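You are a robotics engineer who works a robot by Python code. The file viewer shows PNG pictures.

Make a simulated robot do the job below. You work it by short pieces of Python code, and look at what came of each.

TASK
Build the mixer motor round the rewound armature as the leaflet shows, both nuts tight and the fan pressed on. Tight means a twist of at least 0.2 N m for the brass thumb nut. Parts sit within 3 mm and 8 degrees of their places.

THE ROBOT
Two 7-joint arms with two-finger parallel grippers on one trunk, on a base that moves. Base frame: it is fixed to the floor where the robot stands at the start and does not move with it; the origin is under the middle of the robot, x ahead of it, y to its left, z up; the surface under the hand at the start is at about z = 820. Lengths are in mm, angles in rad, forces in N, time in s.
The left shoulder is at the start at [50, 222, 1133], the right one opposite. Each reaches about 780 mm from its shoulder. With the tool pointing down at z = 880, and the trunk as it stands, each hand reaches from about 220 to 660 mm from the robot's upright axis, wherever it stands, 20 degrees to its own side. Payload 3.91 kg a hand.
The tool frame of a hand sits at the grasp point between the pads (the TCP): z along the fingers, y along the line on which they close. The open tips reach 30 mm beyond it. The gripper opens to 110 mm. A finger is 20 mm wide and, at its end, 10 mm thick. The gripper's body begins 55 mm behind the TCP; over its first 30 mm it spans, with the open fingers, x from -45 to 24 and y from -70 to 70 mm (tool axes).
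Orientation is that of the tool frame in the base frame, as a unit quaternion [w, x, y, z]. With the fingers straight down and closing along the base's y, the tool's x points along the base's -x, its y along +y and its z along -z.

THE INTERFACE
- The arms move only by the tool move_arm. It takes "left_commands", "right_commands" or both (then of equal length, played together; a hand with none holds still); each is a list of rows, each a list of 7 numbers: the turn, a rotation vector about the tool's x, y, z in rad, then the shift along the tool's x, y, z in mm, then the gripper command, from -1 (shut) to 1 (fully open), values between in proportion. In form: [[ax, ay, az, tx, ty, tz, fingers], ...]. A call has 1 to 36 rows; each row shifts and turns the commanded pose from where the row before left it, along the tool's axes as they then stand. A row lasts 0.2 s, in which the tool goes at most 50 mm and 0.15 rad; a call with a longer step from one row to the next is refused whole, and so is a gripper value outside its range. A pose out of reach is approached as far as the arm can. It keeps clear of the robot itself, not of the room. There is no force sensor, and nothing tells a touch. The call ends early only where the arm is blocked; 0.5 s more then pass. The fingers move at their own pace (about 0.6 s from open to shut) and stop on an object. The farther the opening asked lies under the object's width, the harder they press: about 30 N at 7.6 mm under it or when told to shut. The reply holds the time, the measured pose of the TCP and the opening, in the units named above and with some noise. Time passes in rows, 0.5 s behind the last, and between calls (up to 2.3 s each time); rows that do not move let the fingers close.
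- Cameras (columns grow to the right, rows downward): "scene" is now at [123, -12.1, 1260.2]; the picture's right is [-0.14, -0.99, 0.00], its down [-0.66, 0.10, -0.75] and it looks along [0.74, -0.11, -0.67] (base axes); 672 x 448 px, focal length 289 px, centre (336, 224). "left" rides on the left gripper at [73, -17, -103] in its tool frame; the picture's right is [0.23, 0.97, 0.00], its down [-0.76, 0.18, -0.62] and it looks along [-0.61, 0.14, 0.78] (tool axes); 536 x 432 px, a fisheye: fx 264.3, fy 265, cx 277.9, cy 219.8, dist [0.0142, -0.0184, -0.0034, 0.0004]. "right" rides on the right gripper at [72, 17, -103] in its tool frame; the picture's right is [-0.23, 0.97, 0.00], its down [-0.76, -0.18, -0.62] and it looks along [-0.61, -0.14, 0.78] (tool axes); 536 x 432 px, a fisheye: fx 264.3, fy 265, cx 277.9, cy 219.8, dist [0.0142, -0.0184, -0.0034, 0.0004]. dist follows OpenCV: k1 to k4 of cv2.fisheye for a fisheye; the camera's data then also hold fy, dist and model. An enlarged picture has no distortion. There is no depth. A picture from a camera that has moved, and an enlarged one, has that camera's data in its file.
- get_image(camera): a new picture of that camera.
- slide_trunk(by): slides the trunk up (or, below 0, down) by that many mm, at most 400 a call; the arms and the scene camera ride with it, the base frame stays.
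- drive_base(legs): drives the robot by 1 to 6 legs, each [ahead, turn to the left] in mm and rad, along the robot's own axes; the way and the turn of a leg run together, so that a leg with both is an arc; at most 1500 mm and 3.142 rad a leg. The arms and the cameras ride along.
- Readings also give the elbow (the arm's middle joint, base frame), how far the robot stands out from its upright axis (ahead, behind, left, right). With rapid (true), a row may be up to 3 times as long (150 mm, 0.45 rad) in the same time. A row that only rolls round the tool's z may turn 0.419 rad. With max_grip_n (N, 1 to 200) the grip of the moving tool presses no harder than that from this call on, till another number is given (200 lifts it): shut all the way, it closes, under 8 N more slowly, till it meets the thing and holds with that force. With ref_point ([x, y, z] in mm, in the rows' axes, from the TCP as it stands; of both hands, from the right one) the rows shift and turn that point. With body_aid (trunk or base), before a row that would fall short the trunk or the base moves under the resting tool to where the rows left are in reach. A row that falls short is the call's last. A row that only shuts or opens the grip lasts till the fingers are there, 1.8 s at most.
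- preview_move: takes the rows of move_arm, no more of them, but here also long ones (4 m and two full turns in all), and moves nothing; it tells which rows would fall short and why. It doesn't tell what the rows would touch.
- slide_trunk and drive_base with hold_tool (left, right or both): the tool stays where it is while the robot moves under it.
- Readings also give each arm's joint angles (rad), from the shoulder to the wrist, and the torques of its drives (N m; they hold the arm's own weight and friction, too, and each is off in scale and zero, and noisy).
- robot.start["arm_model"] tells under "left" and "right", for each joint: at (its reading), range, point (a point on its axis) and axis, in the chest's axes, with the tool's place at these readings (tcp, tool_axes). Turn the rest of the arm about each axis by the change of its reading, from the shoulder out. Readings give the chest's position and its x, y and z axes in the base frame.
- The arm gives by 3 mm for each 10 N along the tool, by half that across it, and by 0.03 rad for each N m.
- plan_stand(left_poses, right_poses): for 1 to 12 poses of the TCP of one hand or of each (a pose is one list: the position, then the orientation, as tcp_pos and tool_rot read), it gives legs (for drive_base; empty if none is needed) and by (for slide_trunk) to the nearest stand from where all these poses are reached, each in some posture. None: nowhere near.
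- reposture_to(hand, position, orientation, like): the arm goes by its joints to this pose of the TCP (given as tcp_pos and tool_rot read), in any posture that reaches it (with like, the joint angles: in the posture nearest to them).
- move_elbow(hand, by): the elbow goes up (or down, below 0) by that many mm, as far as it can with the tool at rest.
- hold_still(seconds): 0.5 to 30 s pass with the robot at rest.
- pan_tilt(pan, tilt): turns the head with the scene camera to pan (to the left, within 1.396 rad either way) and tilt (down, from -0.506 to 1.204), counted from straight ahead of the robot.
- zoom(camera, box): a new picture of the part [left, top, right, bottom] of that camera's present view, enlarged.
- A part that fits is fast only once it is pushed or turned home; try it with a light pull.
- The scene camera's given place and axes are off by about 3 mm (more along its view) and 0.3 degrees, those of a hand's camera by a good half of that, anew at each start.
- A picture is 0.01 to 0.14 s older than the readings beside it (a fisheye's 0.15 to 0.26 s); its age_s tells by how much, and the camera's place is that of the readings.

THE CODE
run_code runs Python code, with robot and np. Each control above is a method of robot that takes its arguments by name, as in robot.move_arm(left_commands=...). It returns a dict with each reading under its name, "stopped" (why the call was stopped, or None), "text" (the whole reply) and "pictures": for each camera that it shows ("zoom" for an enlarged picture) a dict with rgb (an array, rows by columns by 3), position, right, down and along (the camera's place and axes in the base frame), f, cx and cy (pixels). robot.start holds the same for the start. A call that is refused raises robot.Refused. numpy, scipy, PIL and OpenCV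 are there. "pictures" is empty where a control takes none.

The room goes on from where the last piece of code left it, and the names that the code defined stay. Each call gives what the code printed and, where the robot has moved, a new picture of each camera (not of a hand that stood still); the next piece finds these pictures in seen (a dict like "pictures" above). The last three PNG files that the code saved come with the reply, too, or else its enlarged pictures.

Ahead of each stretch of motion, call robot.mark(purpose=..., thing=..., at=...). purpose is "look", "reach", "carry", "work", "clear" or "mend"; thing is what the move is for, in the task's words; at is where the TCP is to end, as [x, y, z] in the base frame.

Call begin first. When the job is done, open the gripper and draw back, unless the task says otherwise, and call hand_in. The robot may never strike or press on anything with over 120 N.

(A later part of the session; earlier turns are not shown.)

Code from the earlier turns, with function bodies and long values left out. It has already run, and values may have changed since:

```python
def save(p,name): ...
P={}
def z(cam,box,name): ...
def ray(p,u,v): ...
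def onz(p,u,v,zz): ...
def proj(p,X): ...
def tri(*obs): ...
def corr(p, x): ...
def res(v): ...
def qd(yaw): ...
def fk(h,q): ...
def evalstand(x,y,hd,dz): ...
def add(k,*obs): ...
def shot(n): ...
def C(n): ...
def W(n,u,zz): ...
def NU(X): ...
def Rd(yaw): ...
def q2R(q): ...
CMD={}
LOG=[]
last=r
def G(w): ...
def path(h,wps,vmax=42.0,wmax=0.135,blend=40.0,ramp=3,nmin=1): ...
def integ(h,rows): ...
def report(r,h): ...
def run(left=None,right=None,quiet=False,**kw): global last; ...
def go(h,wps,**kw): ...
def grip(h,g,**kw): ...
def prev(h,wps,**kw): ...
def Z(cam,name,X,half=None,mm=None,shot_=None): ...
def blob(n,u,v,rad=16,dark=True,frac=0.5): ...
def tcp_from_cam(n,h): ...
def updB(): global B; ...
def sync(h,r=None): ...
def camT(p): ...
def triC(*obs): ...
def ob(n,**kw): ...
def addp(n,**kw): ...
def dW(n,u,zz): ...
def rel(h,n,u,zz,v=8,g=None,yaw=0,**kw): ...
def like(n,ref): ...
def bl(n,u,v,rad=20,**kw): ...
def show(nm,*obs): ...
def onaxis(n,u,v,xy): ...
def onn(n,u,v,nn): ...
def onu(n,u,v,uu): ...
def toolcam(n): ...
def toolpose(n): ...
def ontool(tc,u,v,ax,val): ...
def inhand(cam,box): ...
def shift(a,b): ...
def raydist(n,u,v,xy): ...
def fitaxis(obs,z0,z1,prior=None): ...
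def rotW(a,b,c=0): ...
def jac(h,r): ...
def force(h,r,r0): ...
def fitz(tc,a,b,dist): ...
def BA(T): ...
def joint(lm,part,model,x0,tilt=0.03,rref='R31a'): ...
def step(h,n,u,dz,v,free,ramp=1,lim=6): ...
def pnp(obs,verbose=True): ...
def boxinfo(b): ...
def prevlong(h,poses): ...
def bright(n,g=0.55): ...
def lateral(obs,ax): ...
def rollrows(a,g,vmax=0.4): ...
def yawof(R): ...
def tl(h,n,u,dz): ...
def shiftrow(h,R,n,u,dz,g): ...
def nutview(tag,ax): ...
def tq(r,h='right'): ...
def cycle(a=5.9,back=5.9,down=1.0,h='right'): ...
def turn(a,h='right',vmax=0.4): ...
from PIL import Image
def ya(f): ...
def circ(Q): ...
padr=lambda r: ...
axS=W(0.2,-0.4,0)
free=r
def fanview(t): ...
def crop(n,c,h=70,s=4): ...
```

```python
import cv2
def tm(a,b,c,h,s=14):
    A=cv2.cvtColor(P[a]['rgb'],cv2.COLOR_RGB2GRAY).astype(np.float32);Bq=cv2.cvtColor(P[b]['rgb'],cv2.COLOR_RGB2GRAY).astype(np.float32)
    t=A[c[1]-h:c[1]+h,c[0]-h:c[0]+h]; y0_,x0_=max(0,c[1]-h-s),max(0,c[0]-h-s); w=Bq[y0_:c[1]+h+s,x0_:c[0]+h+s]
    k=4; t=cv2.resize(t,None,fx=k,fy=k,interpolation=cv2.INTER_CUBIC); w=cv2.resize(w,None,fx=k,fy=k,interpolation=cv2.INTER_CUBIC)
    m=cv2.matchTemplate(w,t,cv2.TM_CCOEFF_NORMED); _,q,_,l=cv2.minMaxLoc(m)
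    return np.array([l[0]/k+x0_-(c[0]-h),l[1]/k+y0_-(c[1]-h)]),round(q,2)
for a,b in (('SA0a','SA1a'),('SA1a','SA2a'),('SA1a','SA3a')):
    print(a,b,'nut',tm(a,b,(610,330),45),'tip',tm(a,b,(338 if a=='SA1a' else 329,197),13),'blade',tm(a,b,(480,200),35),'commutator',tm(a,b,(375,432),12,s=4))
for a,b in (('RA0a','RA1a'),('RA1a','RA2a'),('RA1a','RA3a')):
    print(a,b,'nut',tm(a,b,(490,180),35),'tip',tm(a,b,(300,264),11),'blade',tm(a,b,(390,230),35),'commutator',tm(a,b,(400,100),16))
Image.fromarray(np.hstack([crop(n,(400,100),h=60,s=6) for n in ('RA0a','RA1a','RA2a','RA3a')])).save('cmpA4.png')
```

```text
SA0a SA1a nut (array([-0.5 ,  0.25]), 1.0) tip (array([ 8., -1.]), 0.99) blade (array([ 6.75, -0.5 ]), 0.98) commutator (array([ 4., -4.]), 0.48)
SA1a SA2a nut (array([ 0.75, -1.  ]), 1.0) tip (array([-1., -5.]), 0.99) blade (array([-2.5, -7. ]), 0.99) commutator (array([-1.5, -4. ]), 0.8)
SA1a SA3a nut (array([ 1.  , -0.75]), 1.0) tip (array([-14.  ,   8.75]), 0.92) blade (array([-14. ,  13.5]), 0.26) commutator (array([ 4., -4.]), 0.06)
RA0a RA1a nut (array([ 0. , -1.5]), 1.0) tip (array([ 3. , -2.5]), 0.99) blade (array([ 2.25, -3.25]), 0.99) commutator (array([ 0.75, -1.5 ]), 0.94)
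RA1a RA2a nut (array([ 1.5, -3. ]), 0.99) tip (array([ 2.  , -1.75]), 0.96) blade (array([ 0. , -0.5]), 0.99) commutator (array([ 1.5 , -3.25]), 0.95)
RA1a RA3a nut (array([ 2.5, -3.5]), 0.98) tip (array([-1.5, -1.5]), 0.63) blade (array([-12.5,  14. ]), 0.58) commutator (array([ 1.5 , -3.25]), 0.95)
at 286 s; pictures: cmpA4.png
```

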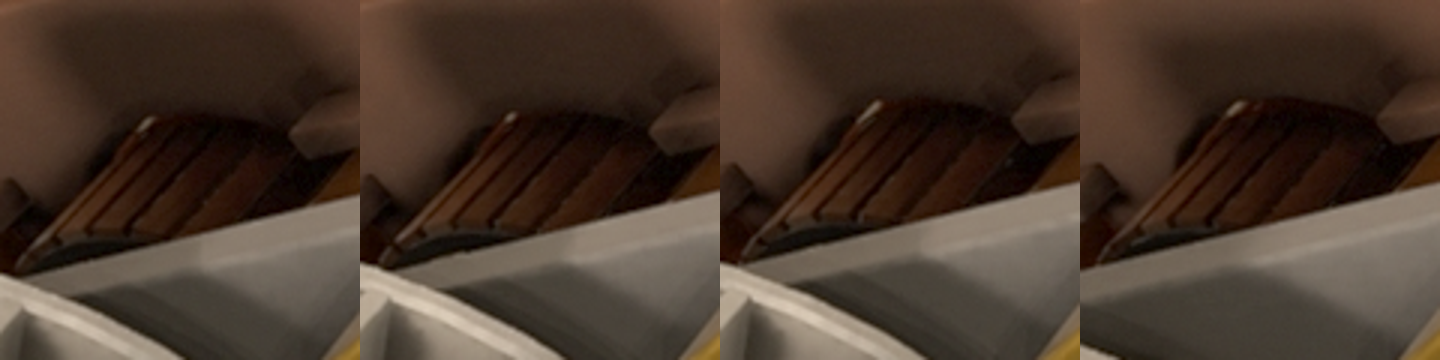

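```python
pp=None
for h,p,R,rr in LOG:
    if h=='left':
        if pp is not None:
            d=p-pp
            print(round(rr['clock'],1),np.round(NU(p),0),'dz',round(d[2],1),'dxy',round(np.linalg.norm(d[:2]),1),'lag z',round(rr['left_tcp_pos'][2]-p[2],1),'w',rr['left_width'],'tq',rr['left_joint torques'][:4])
        pp=p
```

```text
13.4 [140. 139. 879.] dz -50.0 dxy 28.6 lag z -0.0 w 78.3 tq [11.81, 0.8, 5.15, -0.01]
14.5 [140. 139. 879.] dz 0.0 dxy 0.0 lag z -1.1 w 53.9 tq [11.05, 0.01, 5.59, 1.01]
17.8 [   0.    0. 1069.] dz 190.2 dxy 196.7 lag z 1.4 w 53.9 tq [10.69, 0.04, 6.12, -3.16]
19.1 [  -4.   -0. 1056.] dz -13.5 dxy 3.9 lag z 0.2 w 53.9 tq [10.63, -0.14, 6.45, -2.81]
20.6 [  -3.   -0. 1046.] dz -10.0 dxy 1.3 lag z 1.3 w 53.9 tq [10.75, -0.33, 5.75, -2.74]
23.0 [ -3.  -0. 952.] dz -93.5 dxy 0.0 lag z 0.5 w 53.9 tq [11.09, 0.37, 6.28, -0.87]
24.0 [ -2.   0. 946.] dz -5.5 dxy 1.1 lag z 2.4 w 53.9 tq [10.5, 0.43, 5.86, -0.45]
24.6 [ -2.   0. 946.] dz 0.0 dxy 0.0 lag z 1.5 w 67.8 tq [9.74, 0.0, 4.09, -0.81]
28.1 [288. 100. 945.] dz -1.5 dxy 306.3 lag z 0.7 w 67.8 tq [15.22, 0.72, 4.0, -0.45]
29.7 [290. 102. 909.] dz -36.0 dxy 3.3 lag z -0.9 w 64.1 tq [15.13, -0.5, 3.46, -0.46]
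30.7 [290. 102. 909.] dz 0.0 dxy 0.0 lag z -0.8 w 53.1 tq [15.59, -0.28, 3.8, -0.78]
34.3 [  -0.  -27. 1032.] dz 123.0 dxy 317.9 lag z 0.0 w 53.1 tq [9.65, 0.21, 4.61, -1.74]
35.8 [  -0.  -26. 1006.] dz -26.0 dxy 0.5 lag z 0.4 w 53.1 tq [10.12, 0.61, 4.89, -1.23]
37.4 [ -0. -26. 969.] dz -36.8 dxy 0.2 lag z 1.5 w 53.1 tq [8.51, 0.01, 3.04, 0.01]
38.2 [ -0. -26. 969.] dz 0.0 dxy 0.0 lag z -0.9 w 64.3 tq [9.78, -0.45, 4.42, -0.88]
41.9 [289. 173. 942.] dz -27.2 dxy 350.9 lag z -0.2 w 64.3 tq [15.03, 0.19, 3.62, -0.58]
43.4 [290. 174. 909.] dz -33.0 dxy 2.0 lag z -1.6 w 64.3 tq [15.34, 0.46, 2.93, -0.52]
44.4 [290. 174. 909.] dz 0.0 dxy 0.0 lag z -1.6 w 53.2 tq [14.99, 0.07, 3.46, -0.41]
48.3 [  -0.   29. 1032.] dz 123.0 dxy 324.7 lag z -1.1 w 53.2 tq [9.02, -0.38, 4.82, -1.8]
50.0 [  -1.   31. 1006.] dz -26.0 dxy 2.3 lag z -1.9 w 53.2 tq [9.38, -0.86, 4.82, -1.62]
51.5 [ -1.  31. 970.] dz -36.3 dxy 0.0 lag z -1.4 w 53.2 tq [8.14, -0.1, 3.99, -0.65]
52.1 [ -1.  31. 970.] dz 0.0 dxy 0.0 lag z -1.7 w 64.5 tq [8.8, -0.98, 4.5, -1.08]
55.5 [ 290.   27. 1015.] dz 45.3 dxy 290.9 lag z -2.8 w 46.5 tq [15.24, 0.9, 2.64, -0.81]
57.3 [289.  28. 980.] dz -35.0 dxy 1.3 lag z -3.4 w 36.6 tq [15.91, 0.85, 3.44, -0.59]
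57.9 [289.  28. 980.] dz 0.0 dxy 0.0 lag z -3.1 w 21.3 tq [14.94, 0.15, 3.02, -1.23]
62.0 [  -0.    1. 1122.] dz 142.0 dxy 290.6 lag z -1.0 w 21.3 tq [10.18, -0.4, 4.97, -3.29]
63.8 [  -0.    2. 1050.] dz -72.0 dxy 1.0 lag z -1.5 w 21.3 tq [10.13, -0.83, 5.54, -2.72]
65.8 [   0.    0. 1008.] dz -42.0 dxy 1.8 lag z 16.5 w 21.7 tq [-0.53, -5.54, -3.67, 0.7]
67.3 [   0.    0. 1029.] dz 21.0 dxy 0.0 lag z -2.3 w 21.3 tq [10.97, -0.19, 6.19, -2.2]
68.5 [  -1.   -1. 1030.] dz 1.0 dxy 2.1 lag z -1.5 w 21.5 tq [10.71, 0.64, 5.57, -1.96]
69.9 [  -1.   -2. 1022.] dz -8.0 dxy 0.5 lag z -1.6 w 21.5 tq [10.46, -0.01, 5.22, -2.08]
71.1 [  -1.   -2. 1010.] dz -12.0 dxy 0.0 lag z -2.0 w 21.5 tq [10.36, 0.55, 5.5, -2.07]
72.3 [ -1.  -2. 998.] dz -12.0 dxy 0.0 lag z -2.2 w 21.5 tq [10.2, 0.59, 5.28, -1.7]
73.6 [ -1.  -2. 986.] dz -12.0 dxy 0.0 lag z -1.6 w 21.5 tq [10.14, -0.36, 5.57, -1.15]
74.3 [ -1.  -2. 982.] dz -4.0 dxy 0.0 lag z -1.4 w 21.5 tq [9.84, -0.86, 5.09, -1.62]
74.9 [ -1.  -2. 979.] dz -3.0 dxy 0.0 lag z 1.5 w 21.5 tq [7.9, -0.51, 3.44, -1.07]
75.5 [ -1.  -2. 979.] dz 0.0 dxy 0.0 lag z -0.6 w 40.4 tq [9.66, 0.15, 4.64, -0.82]
78.8 [125. -22. 905.] dz -74.0 dxy 127.5 lag z -2.4 w 65.7 tq [11.98, 0.49, 5.4, -0.09]
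80.2 [126. -18. 869.] dz -36.0 dxy 4.5 lag z -2.5 w 60.3 tq [12.2, 0.63, 5.31, 0.0]
81.2 [126. -18. 869.] dz 0.0 dxy 0.0 lag z -2.6 w 47.3 tq [12.36, -0.19, 5.25, 0.04]
84.1 [  -1.    1. 1064.] dz 195.0 dxy 129.1 lag z -2.4 w 47.3 tq [9.53, 0.02, 4.5, -2.59]
85.2 [  -3.    3. 1051.] dz -13.0 dxy 2.5 lag z -3.3 w 47.3 tq [9.08, -0.19, 4.33, -1.74]
86.2 [  -1.    6. 1048.] dz -3.5 dxy 3.1 lag z -1.1 w 47.3 tq [9.1, -0.35, 4.64, -2.23]
87.7 [  -1.    6. 1038.] dz -9.0 dxy 0.3 lag z -0.7 w 47.3 tq [9.33, -0.68, 4.42, -1.88]
89.1 [  -1.    6. 1002.] dz -36.0 dxy 0.0 lag z -1.8 w 47.3 tq [9.11, -0.36, 4.2, -0.96]
90.2 [ -1.   6. 994.] dz -9.0 dxy 0.2 lag z -2.0 w 47.3 tq [9.23, 0.47, 4.38, -1.39]
91.2 [ -1.   6. 980.] dz -13.0 dxy 0.0 lag z -1.6 w 47.3 tq [8.74, -0.83, 3.04, -0.82]
91.7 [ -1.   6. 980.] dz 0.0 dxy 0.0 lag z -3.3 w 62.4 tq [9.76, -0.13, 4.92, -0.55]
96.5 [222. 137. 985.] dz 4.5 dxy 259.0 lag z -3.0 w 44.1 tq [13.49, -0.34, 5.14, -0.69]
150.7 [222. 138. 914.] dz -71.0 dxy 1.0 lag z -3.7 w 40.5 tq [14.09, 0.04, 4.81, -0.2]
152.4 [222. 137. 879.] dz -35.4 dxy 0.8 lag z -3.5 w 37.1 tq [13.8, 0.66, 5.07, 0.39]
152.9 [222. 137. 879.] dz 0.0 dxy 0.0 lag z -2.4 w 25.7 tq [13.27, 0.05, 4.97, -0.14]
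156.2 [  -1.    3. 1068.] dz 189.4 dxy 260.2 lag z -2.1 w 25.7 tq [9.52, -0.58, 4.45, -2.02]
157.3 [  -0.    2. 1056.] dz -11.5 dxy 1.4 lag z -2.4 w 25.7 tq [9.35, -0.54, 4.56, -1.78]
158.6 [  -0.    2. 1048.] dz -9.0 dxy 0.3 lag z -2.8 w 25.7 tq [9.56, -0.6, 4.65, -1.39]
159.9 [  -0.    2. 1032.] dz -15.0 dxy 0.0 lag z 1.4 w 25.7 tq [7.73, -0.81, 2.94, -1.41]
161.6 [  -1.    1. 1032.] dz -1.0 dxy 1.2 lag z -2.2 w 25.7 tq [9.23, 0.07, 4.86, -1.44]
162.9 [  -1.    1. 1020.] dz -12.0 dxy 0.4 lag z -2.9 w 25.7 tq [9.42, 0.21, 4.44, -1.26]
163.9 [  -1.    1. 1009.] dz -10.5 dxy 0.0 lag z -0.7 w 25.7 tq [9.38, -0.52, 4.31, -0.58]
164.7 [  -1.    1. 1008.] dz -1.3 dxy 0.0 lag z 1.1 w 25.7 tq [8.3, -0.44, 3.72, -0.51]
165.3 [  -1.    1. 1008.] dz 0.0 dxy 0.0 lag z -1.6 w 40.5 tq [9.14, -0.39, 4.39, -0.98]
168.1 [ 205.  140. 1050.] dz 42.3 dxy 248.0 lag z -2.5 w 43.6 tq [12.88, -0.18, 5.15, -0.33]
272.4 [198.  30. 907.] dz -143.0 dxy 110.2 lag z -2.7 w 67.7 tq [13.41, 0.31, 5.28, -0.02]
273.8 [197.  32. 862.] dz -44.7 dxy 2.5 lag z -1.8 w 67.7 tq [13.75, 0.14, 5.3, 0.24]
274.8 [197.  32. 862.] dz 0.0 dxy 0.0 lag z -1.7 w 52.4 tq [13.86, 0.14, 5.21, 0.02]
278.1 [   1.    0. 1054.] dz 191.7 dxy 199.1 lag z -3.3 w 52.4 tq [9.37, -0.52, 4.77, -1.55]
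279.3 [  -1.    2. 1046.] dz -8.0 dxy 2.0 lag z -2.7 w 52.4 tq [9.47, -0.06, 4.47, -1.99]
280.1 [  -1.    2. 1040.] dz -6.0 dxy 0.0 lag z -0.9 w 52.4 tq [9.27, -0.63, 4.41, -1.26]
281.1 [  -1.    2. 1036.] dz -4.0 dxy 0.0 lag z -1.4 w 52.4 tq [9.25, 0.14, 4.67, -1.13]
282.1 [  -0.    2. 1031.] dz -5.0 dxy 0.3 lag z -2.0 w 52.4 tq [9.27, -0.23, 4.69, -1.25]
283.2 [  -0.    2. 1027.] dz -4.0 dxy 0.0 lag z 1.5 w 52.4 tq [8.12, -0.84, 2.78, -1.07]
284.0 [  -0.    2. 1021.] dz -6.0 dxy 0.0 lag z 7.6 w 52.4 tq [4.11, -0.55, -0.78, 0.15]
285.2 [  -0.    2. 1034.] dz 13.0 dxy 0.0 lag z -5.1 w 52.4 tq [11.49, -0.17, 6.81, -1.53]
286.0 [  -0.    2. 1037.] dz 3.0 dxy 0.0 lag z -2.5 w 52.4 tq [10.16, -0.66, 4.77, -1.85]
at 286 s; pictures: none, as the robot has not moved
```

```python
robot.mark(purpose='mend',thing='fan (press home again after the test pull)',at=[float(x) for x in W(1,1,1028)])
ok=step('left',0,0,-20,4,free,ramp=1.5,lim=60)
fanview('A5'); print(last['left_joint torques'],last['left_width'])
```

```text
tcp [   1.16   -0.87 1023.3 ] cmd z 1017.0 F [ 0.72  2.43 22.26 -0.16]
[4.04, -1.35, -0.95, -0.19, -0.26, 0.18, 0.18] 52.4
at 288 s; pictures: scene, left, SA5a.png, RA5a.png, LA5a.png
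```

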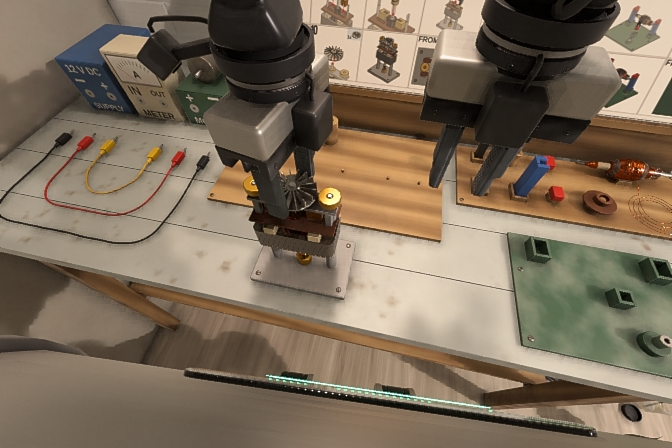

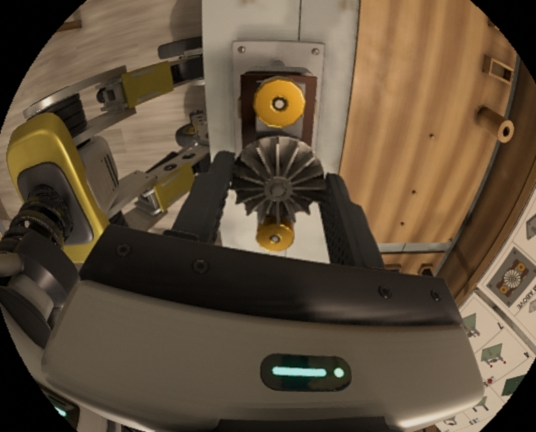

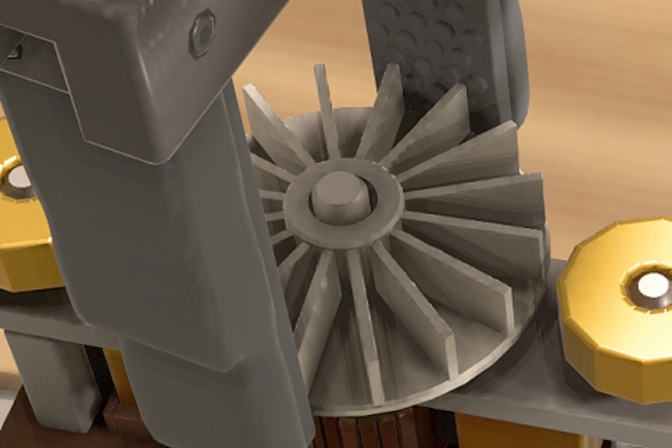

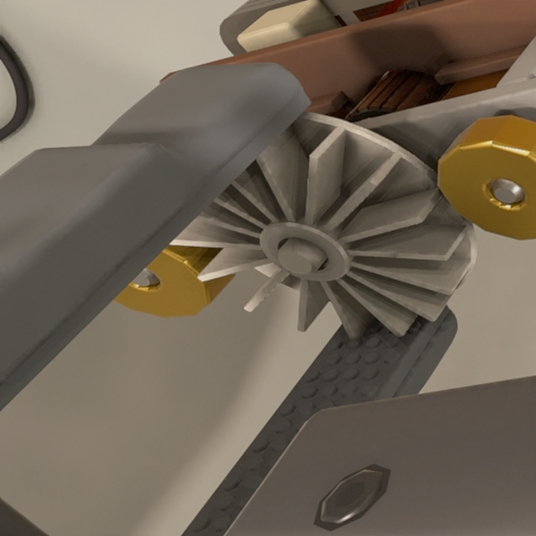

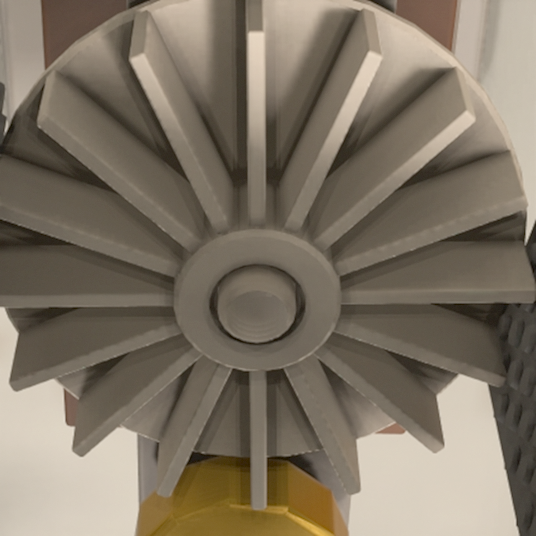

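```python
ok=step('left',0,0,11.0,3,free,ramp=2,lim=60)
print(last['left_joint torques'],'lag',last['left_tcp_pos'][2]-CMD['left']['p'][2])
fanview('A6')
Image.fromarray(np.vstack([np.hstack([crop(n,(340,197),s=5) for n in ('SA1a','SA2a','SA5a','SA6a')]),np.hstack([crop(n,(303,260),s=5) for n in ('RA1a','RA2a','RA5a','RA6a')])])).save('cmpA6.png')
```

```text
tcp [   0.81   -0.02 1026.  ] cmd z 1028.0 F [ 1.25  1.6  -2.94  0.  ]
[9.81, -0.71, 5.34, -1.79, 0.18, -0.27, 0.02] lag -2.0
at 289 s; pictures: scene, RA6a.png, LA6a.png, cmpA6.png
```

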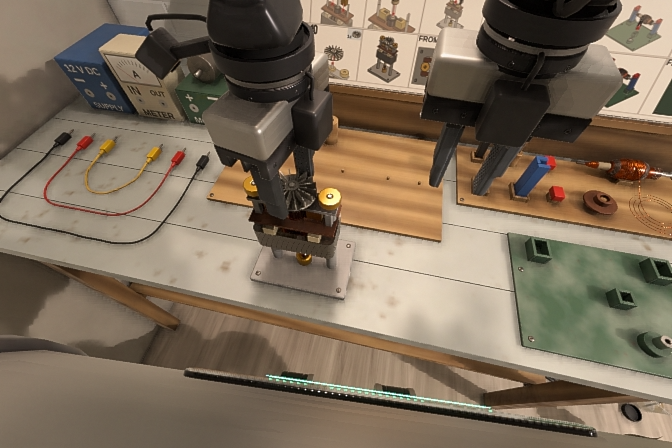

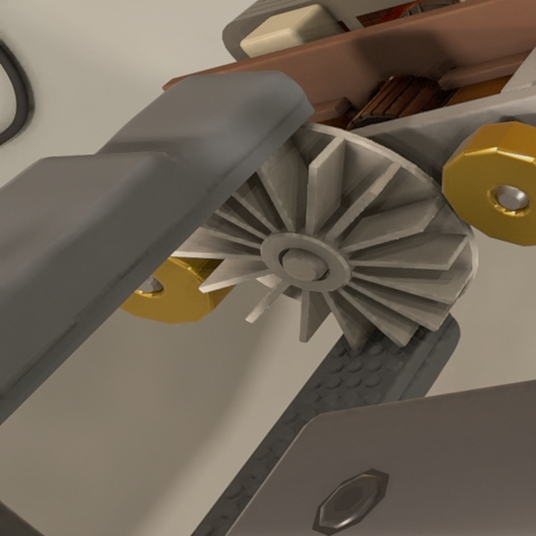

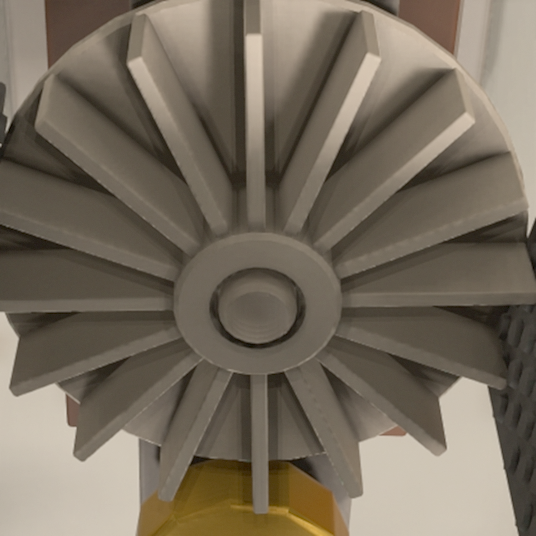

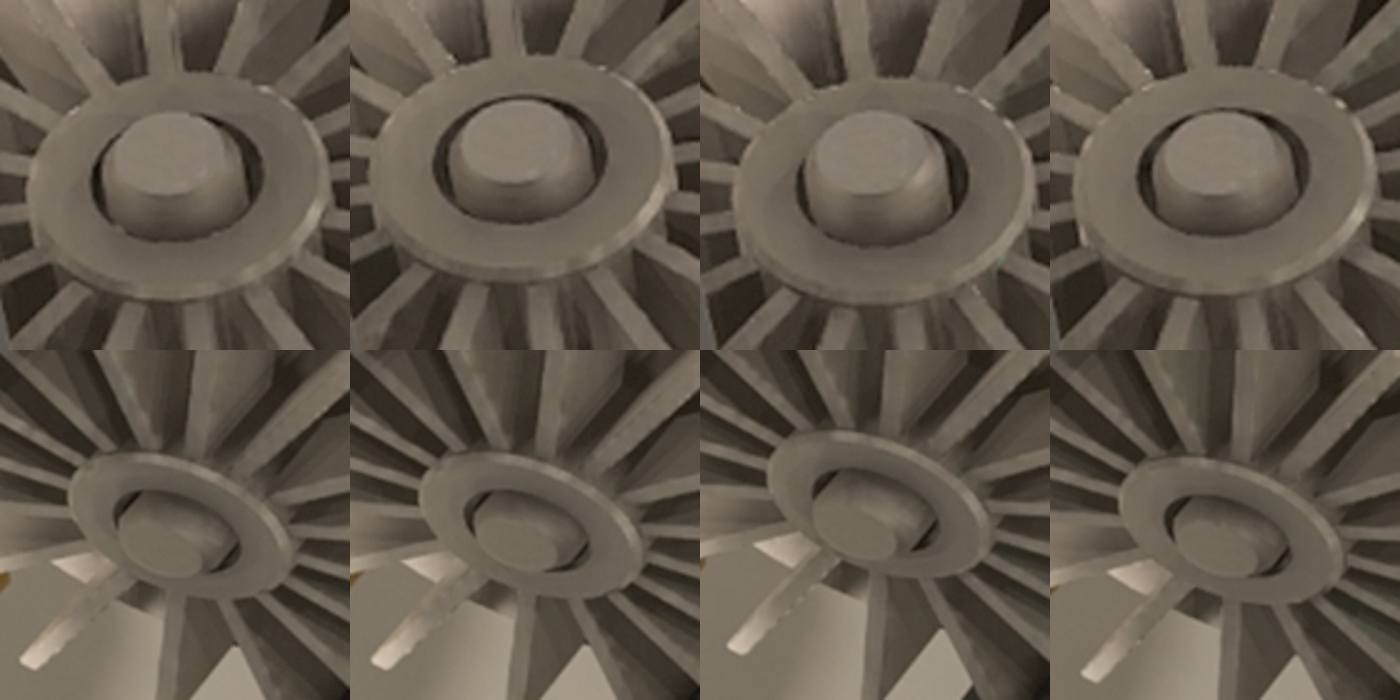

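```python
ok=step('left',0,0,1.7,0.7,free,ramp=1,lim=60)
print(last['left_joint torques'],'lag',last['left_tcp_pos'][2]-CMD['left']['p'][2])
fanview('A7')
Image.fromarray(np.vstack([np.hstack([crop(n,(340,197),s=5) for n in ('SA2a','SA5a','SA6a','SA7a')]),np.hstack([crop(n,(303,260),s=5) for n in ('RA2a','RA5a','RA6a','RA7a')])])).save('cmpA7.png')
for a,b in (('SA6a','SA7a'),):
    print(a,b,'nut',tm(a,b,(610,330),45),'tip',tm(a,b,(340,197),13),'blade',tm(a,b,(480,200),35))
for a,b in (('RA6a','RA7a'),):
    print(a,b,'nut',tm(a,b,(490,180),35),'tip',tm(a,b,(302,264),11),'blade',tm(a,b,(390,230),35),'commutator',tm(a,b,(400,100),16))
```

```text
tcp [   0.69    0.67 1025.2 ] cmd z 1029.7 F [  1.85  -0.83 -10.19   0.01]
[12.31, 0.3, 6.7, -2.25, 0.17, -0.22, 0.01] lag -4.5
SA6a SA7a nut (array([0.5, 0. ]), 1.0) tip (array([ 0.25, -7.  ]), 1.0) blade (array([ 0.5, -7. ]), 0.99)
RA6a RA7a nut (array([ 0.5, -2. ]), 0.99) tip (array([-3.75, -0.75]), 0.99) blade (array([-3.  , -0.75]), 0.99) commutator (array([-2.25, -1.  ]), 0.97)
at 290 s; pictures: scene, RA7a.png, LA7a.png, cmpA7.png
```

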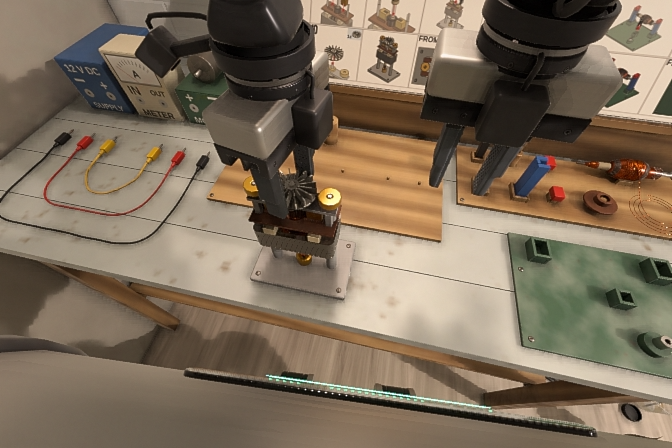

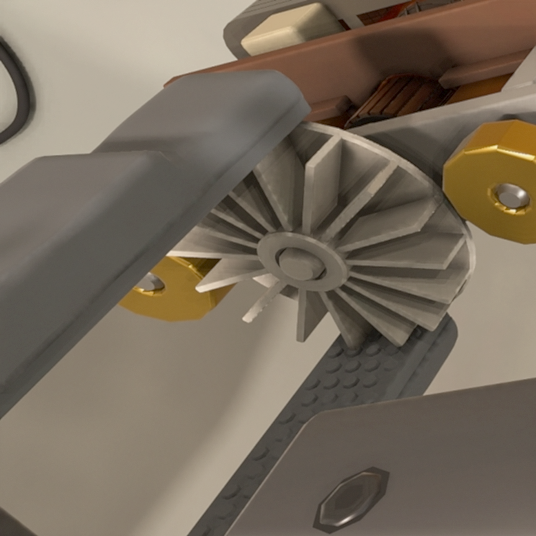

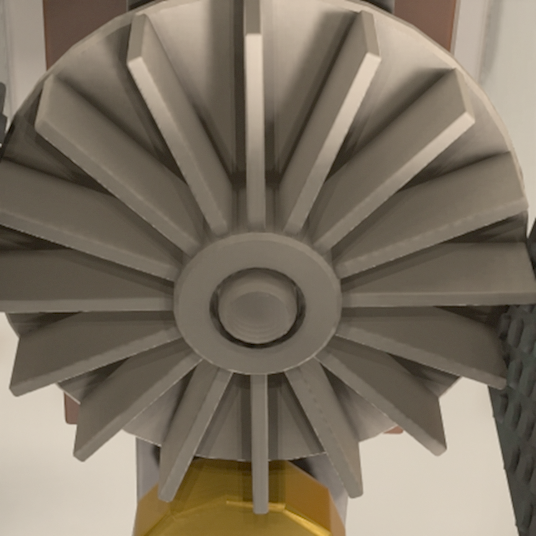

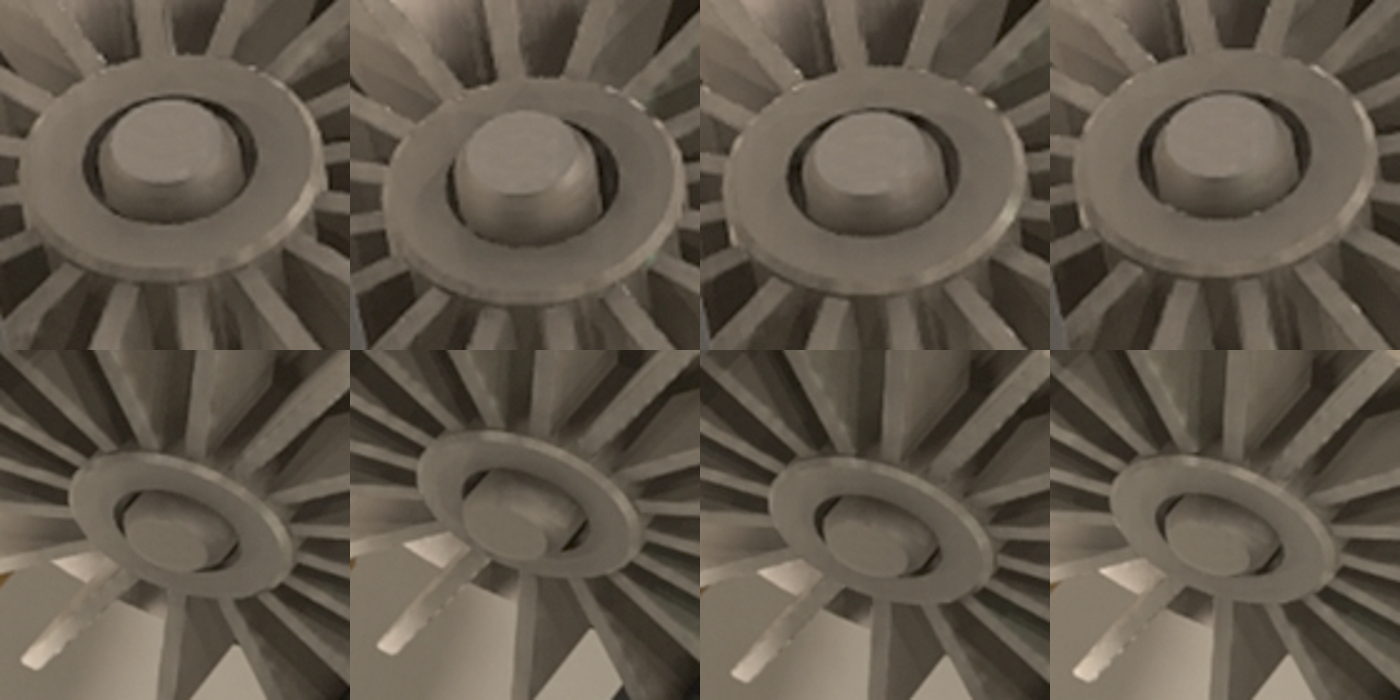

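```python
end=W(-10,175,1085)
robot.mark(purpose='clear',thing='fan',at=[float(x) for x in end])
pre=[[0,0,0,0,0,3.5,-1],[0,0,0,0,0,0,-1],[0,0,0,0,0,0,G(70)]]
c=CMD['left']; sv=dict(c); c['p']=c['p']-[0,0,3.5]; c['g']=G(70)
rows,pts=path('left',[(c['p']+[0,0,50],None,None,16),(end,None,None,38)],ramp=2)
c.update(sv)
print(np.round([NU(p) for p in pts]))
r=run(left=pre+rows)
Z('scene','SA8a',axS+[0,0,985],mm=48,shot_='SA8'); bright('SA8a',0.7)
Z('right','RA8a',axS+[0,0,985],mm=70,shot_='RA8'); bright('RA8a',0.7)
Z('scene','SA8b',axS+[0,0,905],mm=115,shot_='SA8'); bright('SA8b',0.7)
```

```text
[[  -0.    2. 1030.]
 [  -0.    2. 1041.]
 [  -0.    2. 1057.]
 [  -1.    7. 1070.]
 [  -2.   30. 1077.]
 [  -4.   66. 1079.]
 [  -6.  103. 1081.]
 [  -8.  139. 1083.]
 [  -9.  166. 1085.]
 [ -10.  175. 1085.]]
left t 293.5 pos [ 535.1  228.8 1084.1] nu [  -7.01  174.5  1084.1 ] meas-cmd [ 2.86 -1.   -0.9 ] rot mrad [-1.13  1.65 -0.  ] w 70.2 
   q [1.887, 1.196, -1.396, 2.196, 1.953, -1.873, -0.791] tq [7.48, -2.44, 4.49, -1.21, -0.07, -0.1, 0.12] stopped None
at 293 s; pictures: scene, left, SA8a.png, RA8a.png, SA8b.png
```

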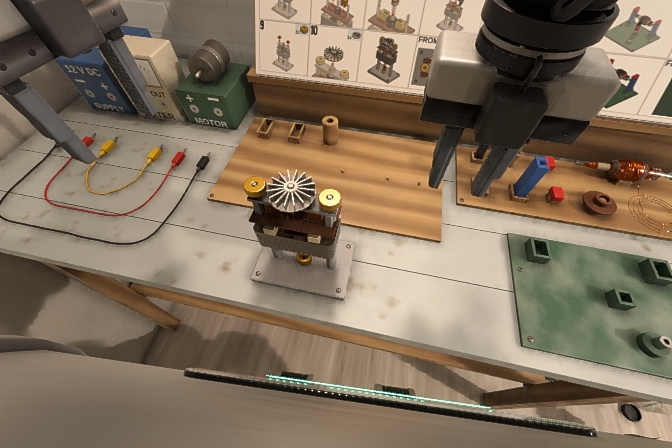

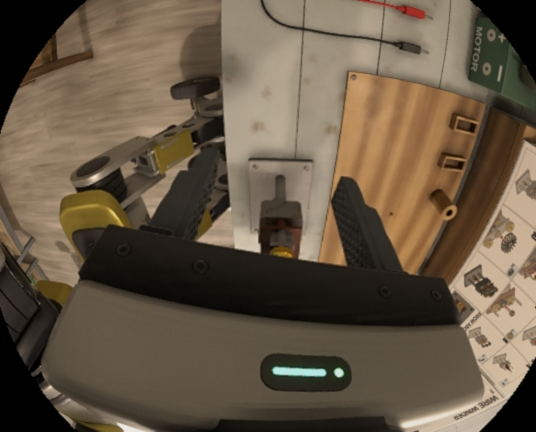

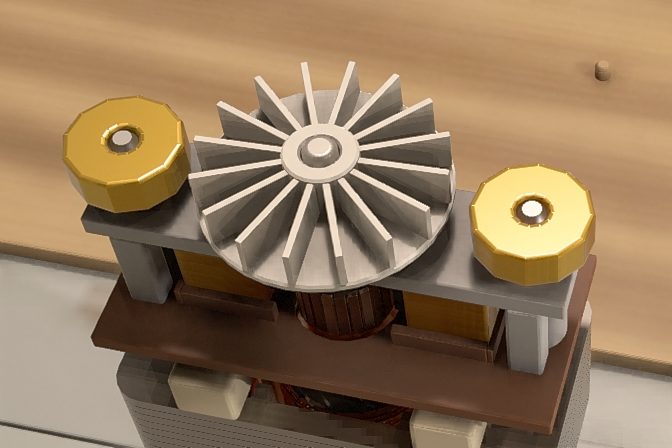

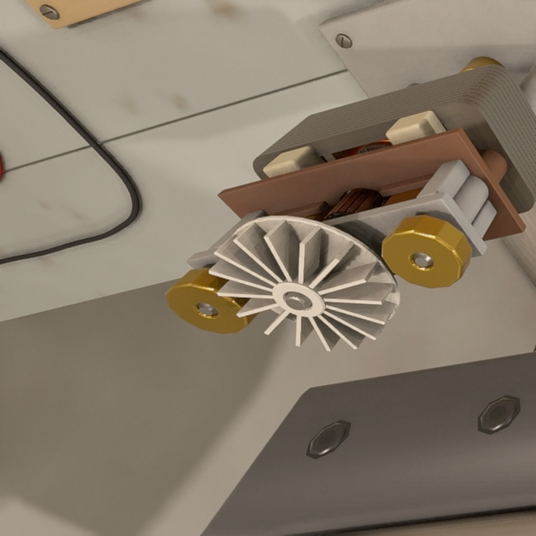

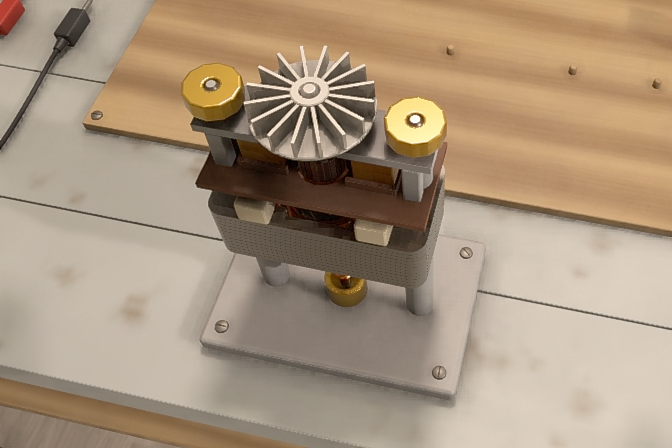

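```python
show('hub',('SA8a',320,153),('RA8a',299,299)); show('tip',('SA8a',318,146),('RA8a',295,301))
show('studL',('SA8a',122,137),('RA8a',205,310)); show('studR',('SA8a',532,208),('RA8a',422,260))
z('scene',[268,168,316,200],'SA9a'); bright('SA9a',0.8)
z('left',[245,150,320,262],'LA9a'); bright('LA9a',0.55)
z('scene',[250,195,350,262],'SA9b'); bright('SA9b',0.55)
print(last['left_width'],last['right_width'],NU(last['right_tcp_pos']))
```

```text
hub nuz [   0.73    0.04 1006.31] [0.75, 0.75]
tip nuz [   1.22    0.37 1007.68] [0.86, 0.86]
studL nuz [   0.72   44.35 1000.13] [0.83, 0.83]
studR nuz [   1.1   -44.23 1000.17] [0.8, 0.8]
70.2 33.2 [  29.82 -171.48 1050.7 ]
at 293 s; pictures: SA9a.png, LA9a.png, SA9b.png
```

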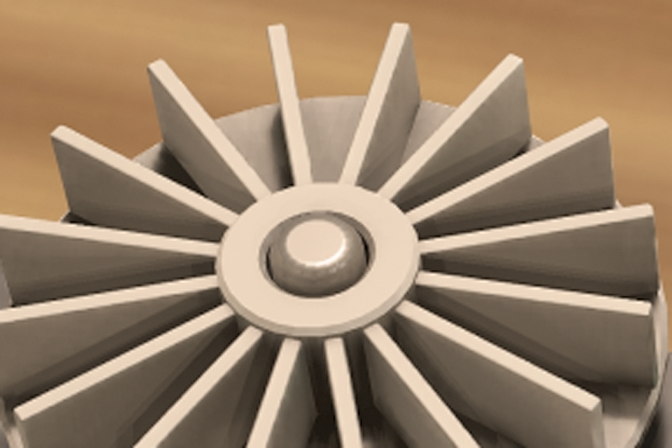

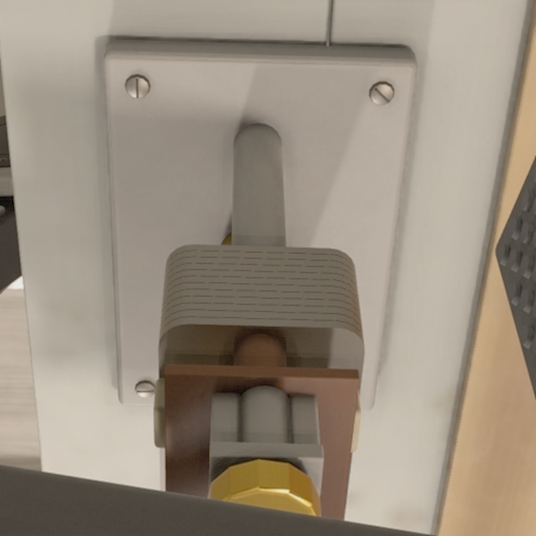

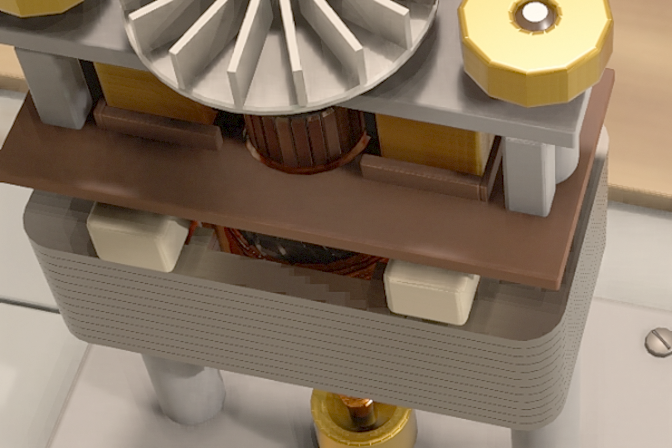

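Request:
hand_in()

```text
Handed in.
```

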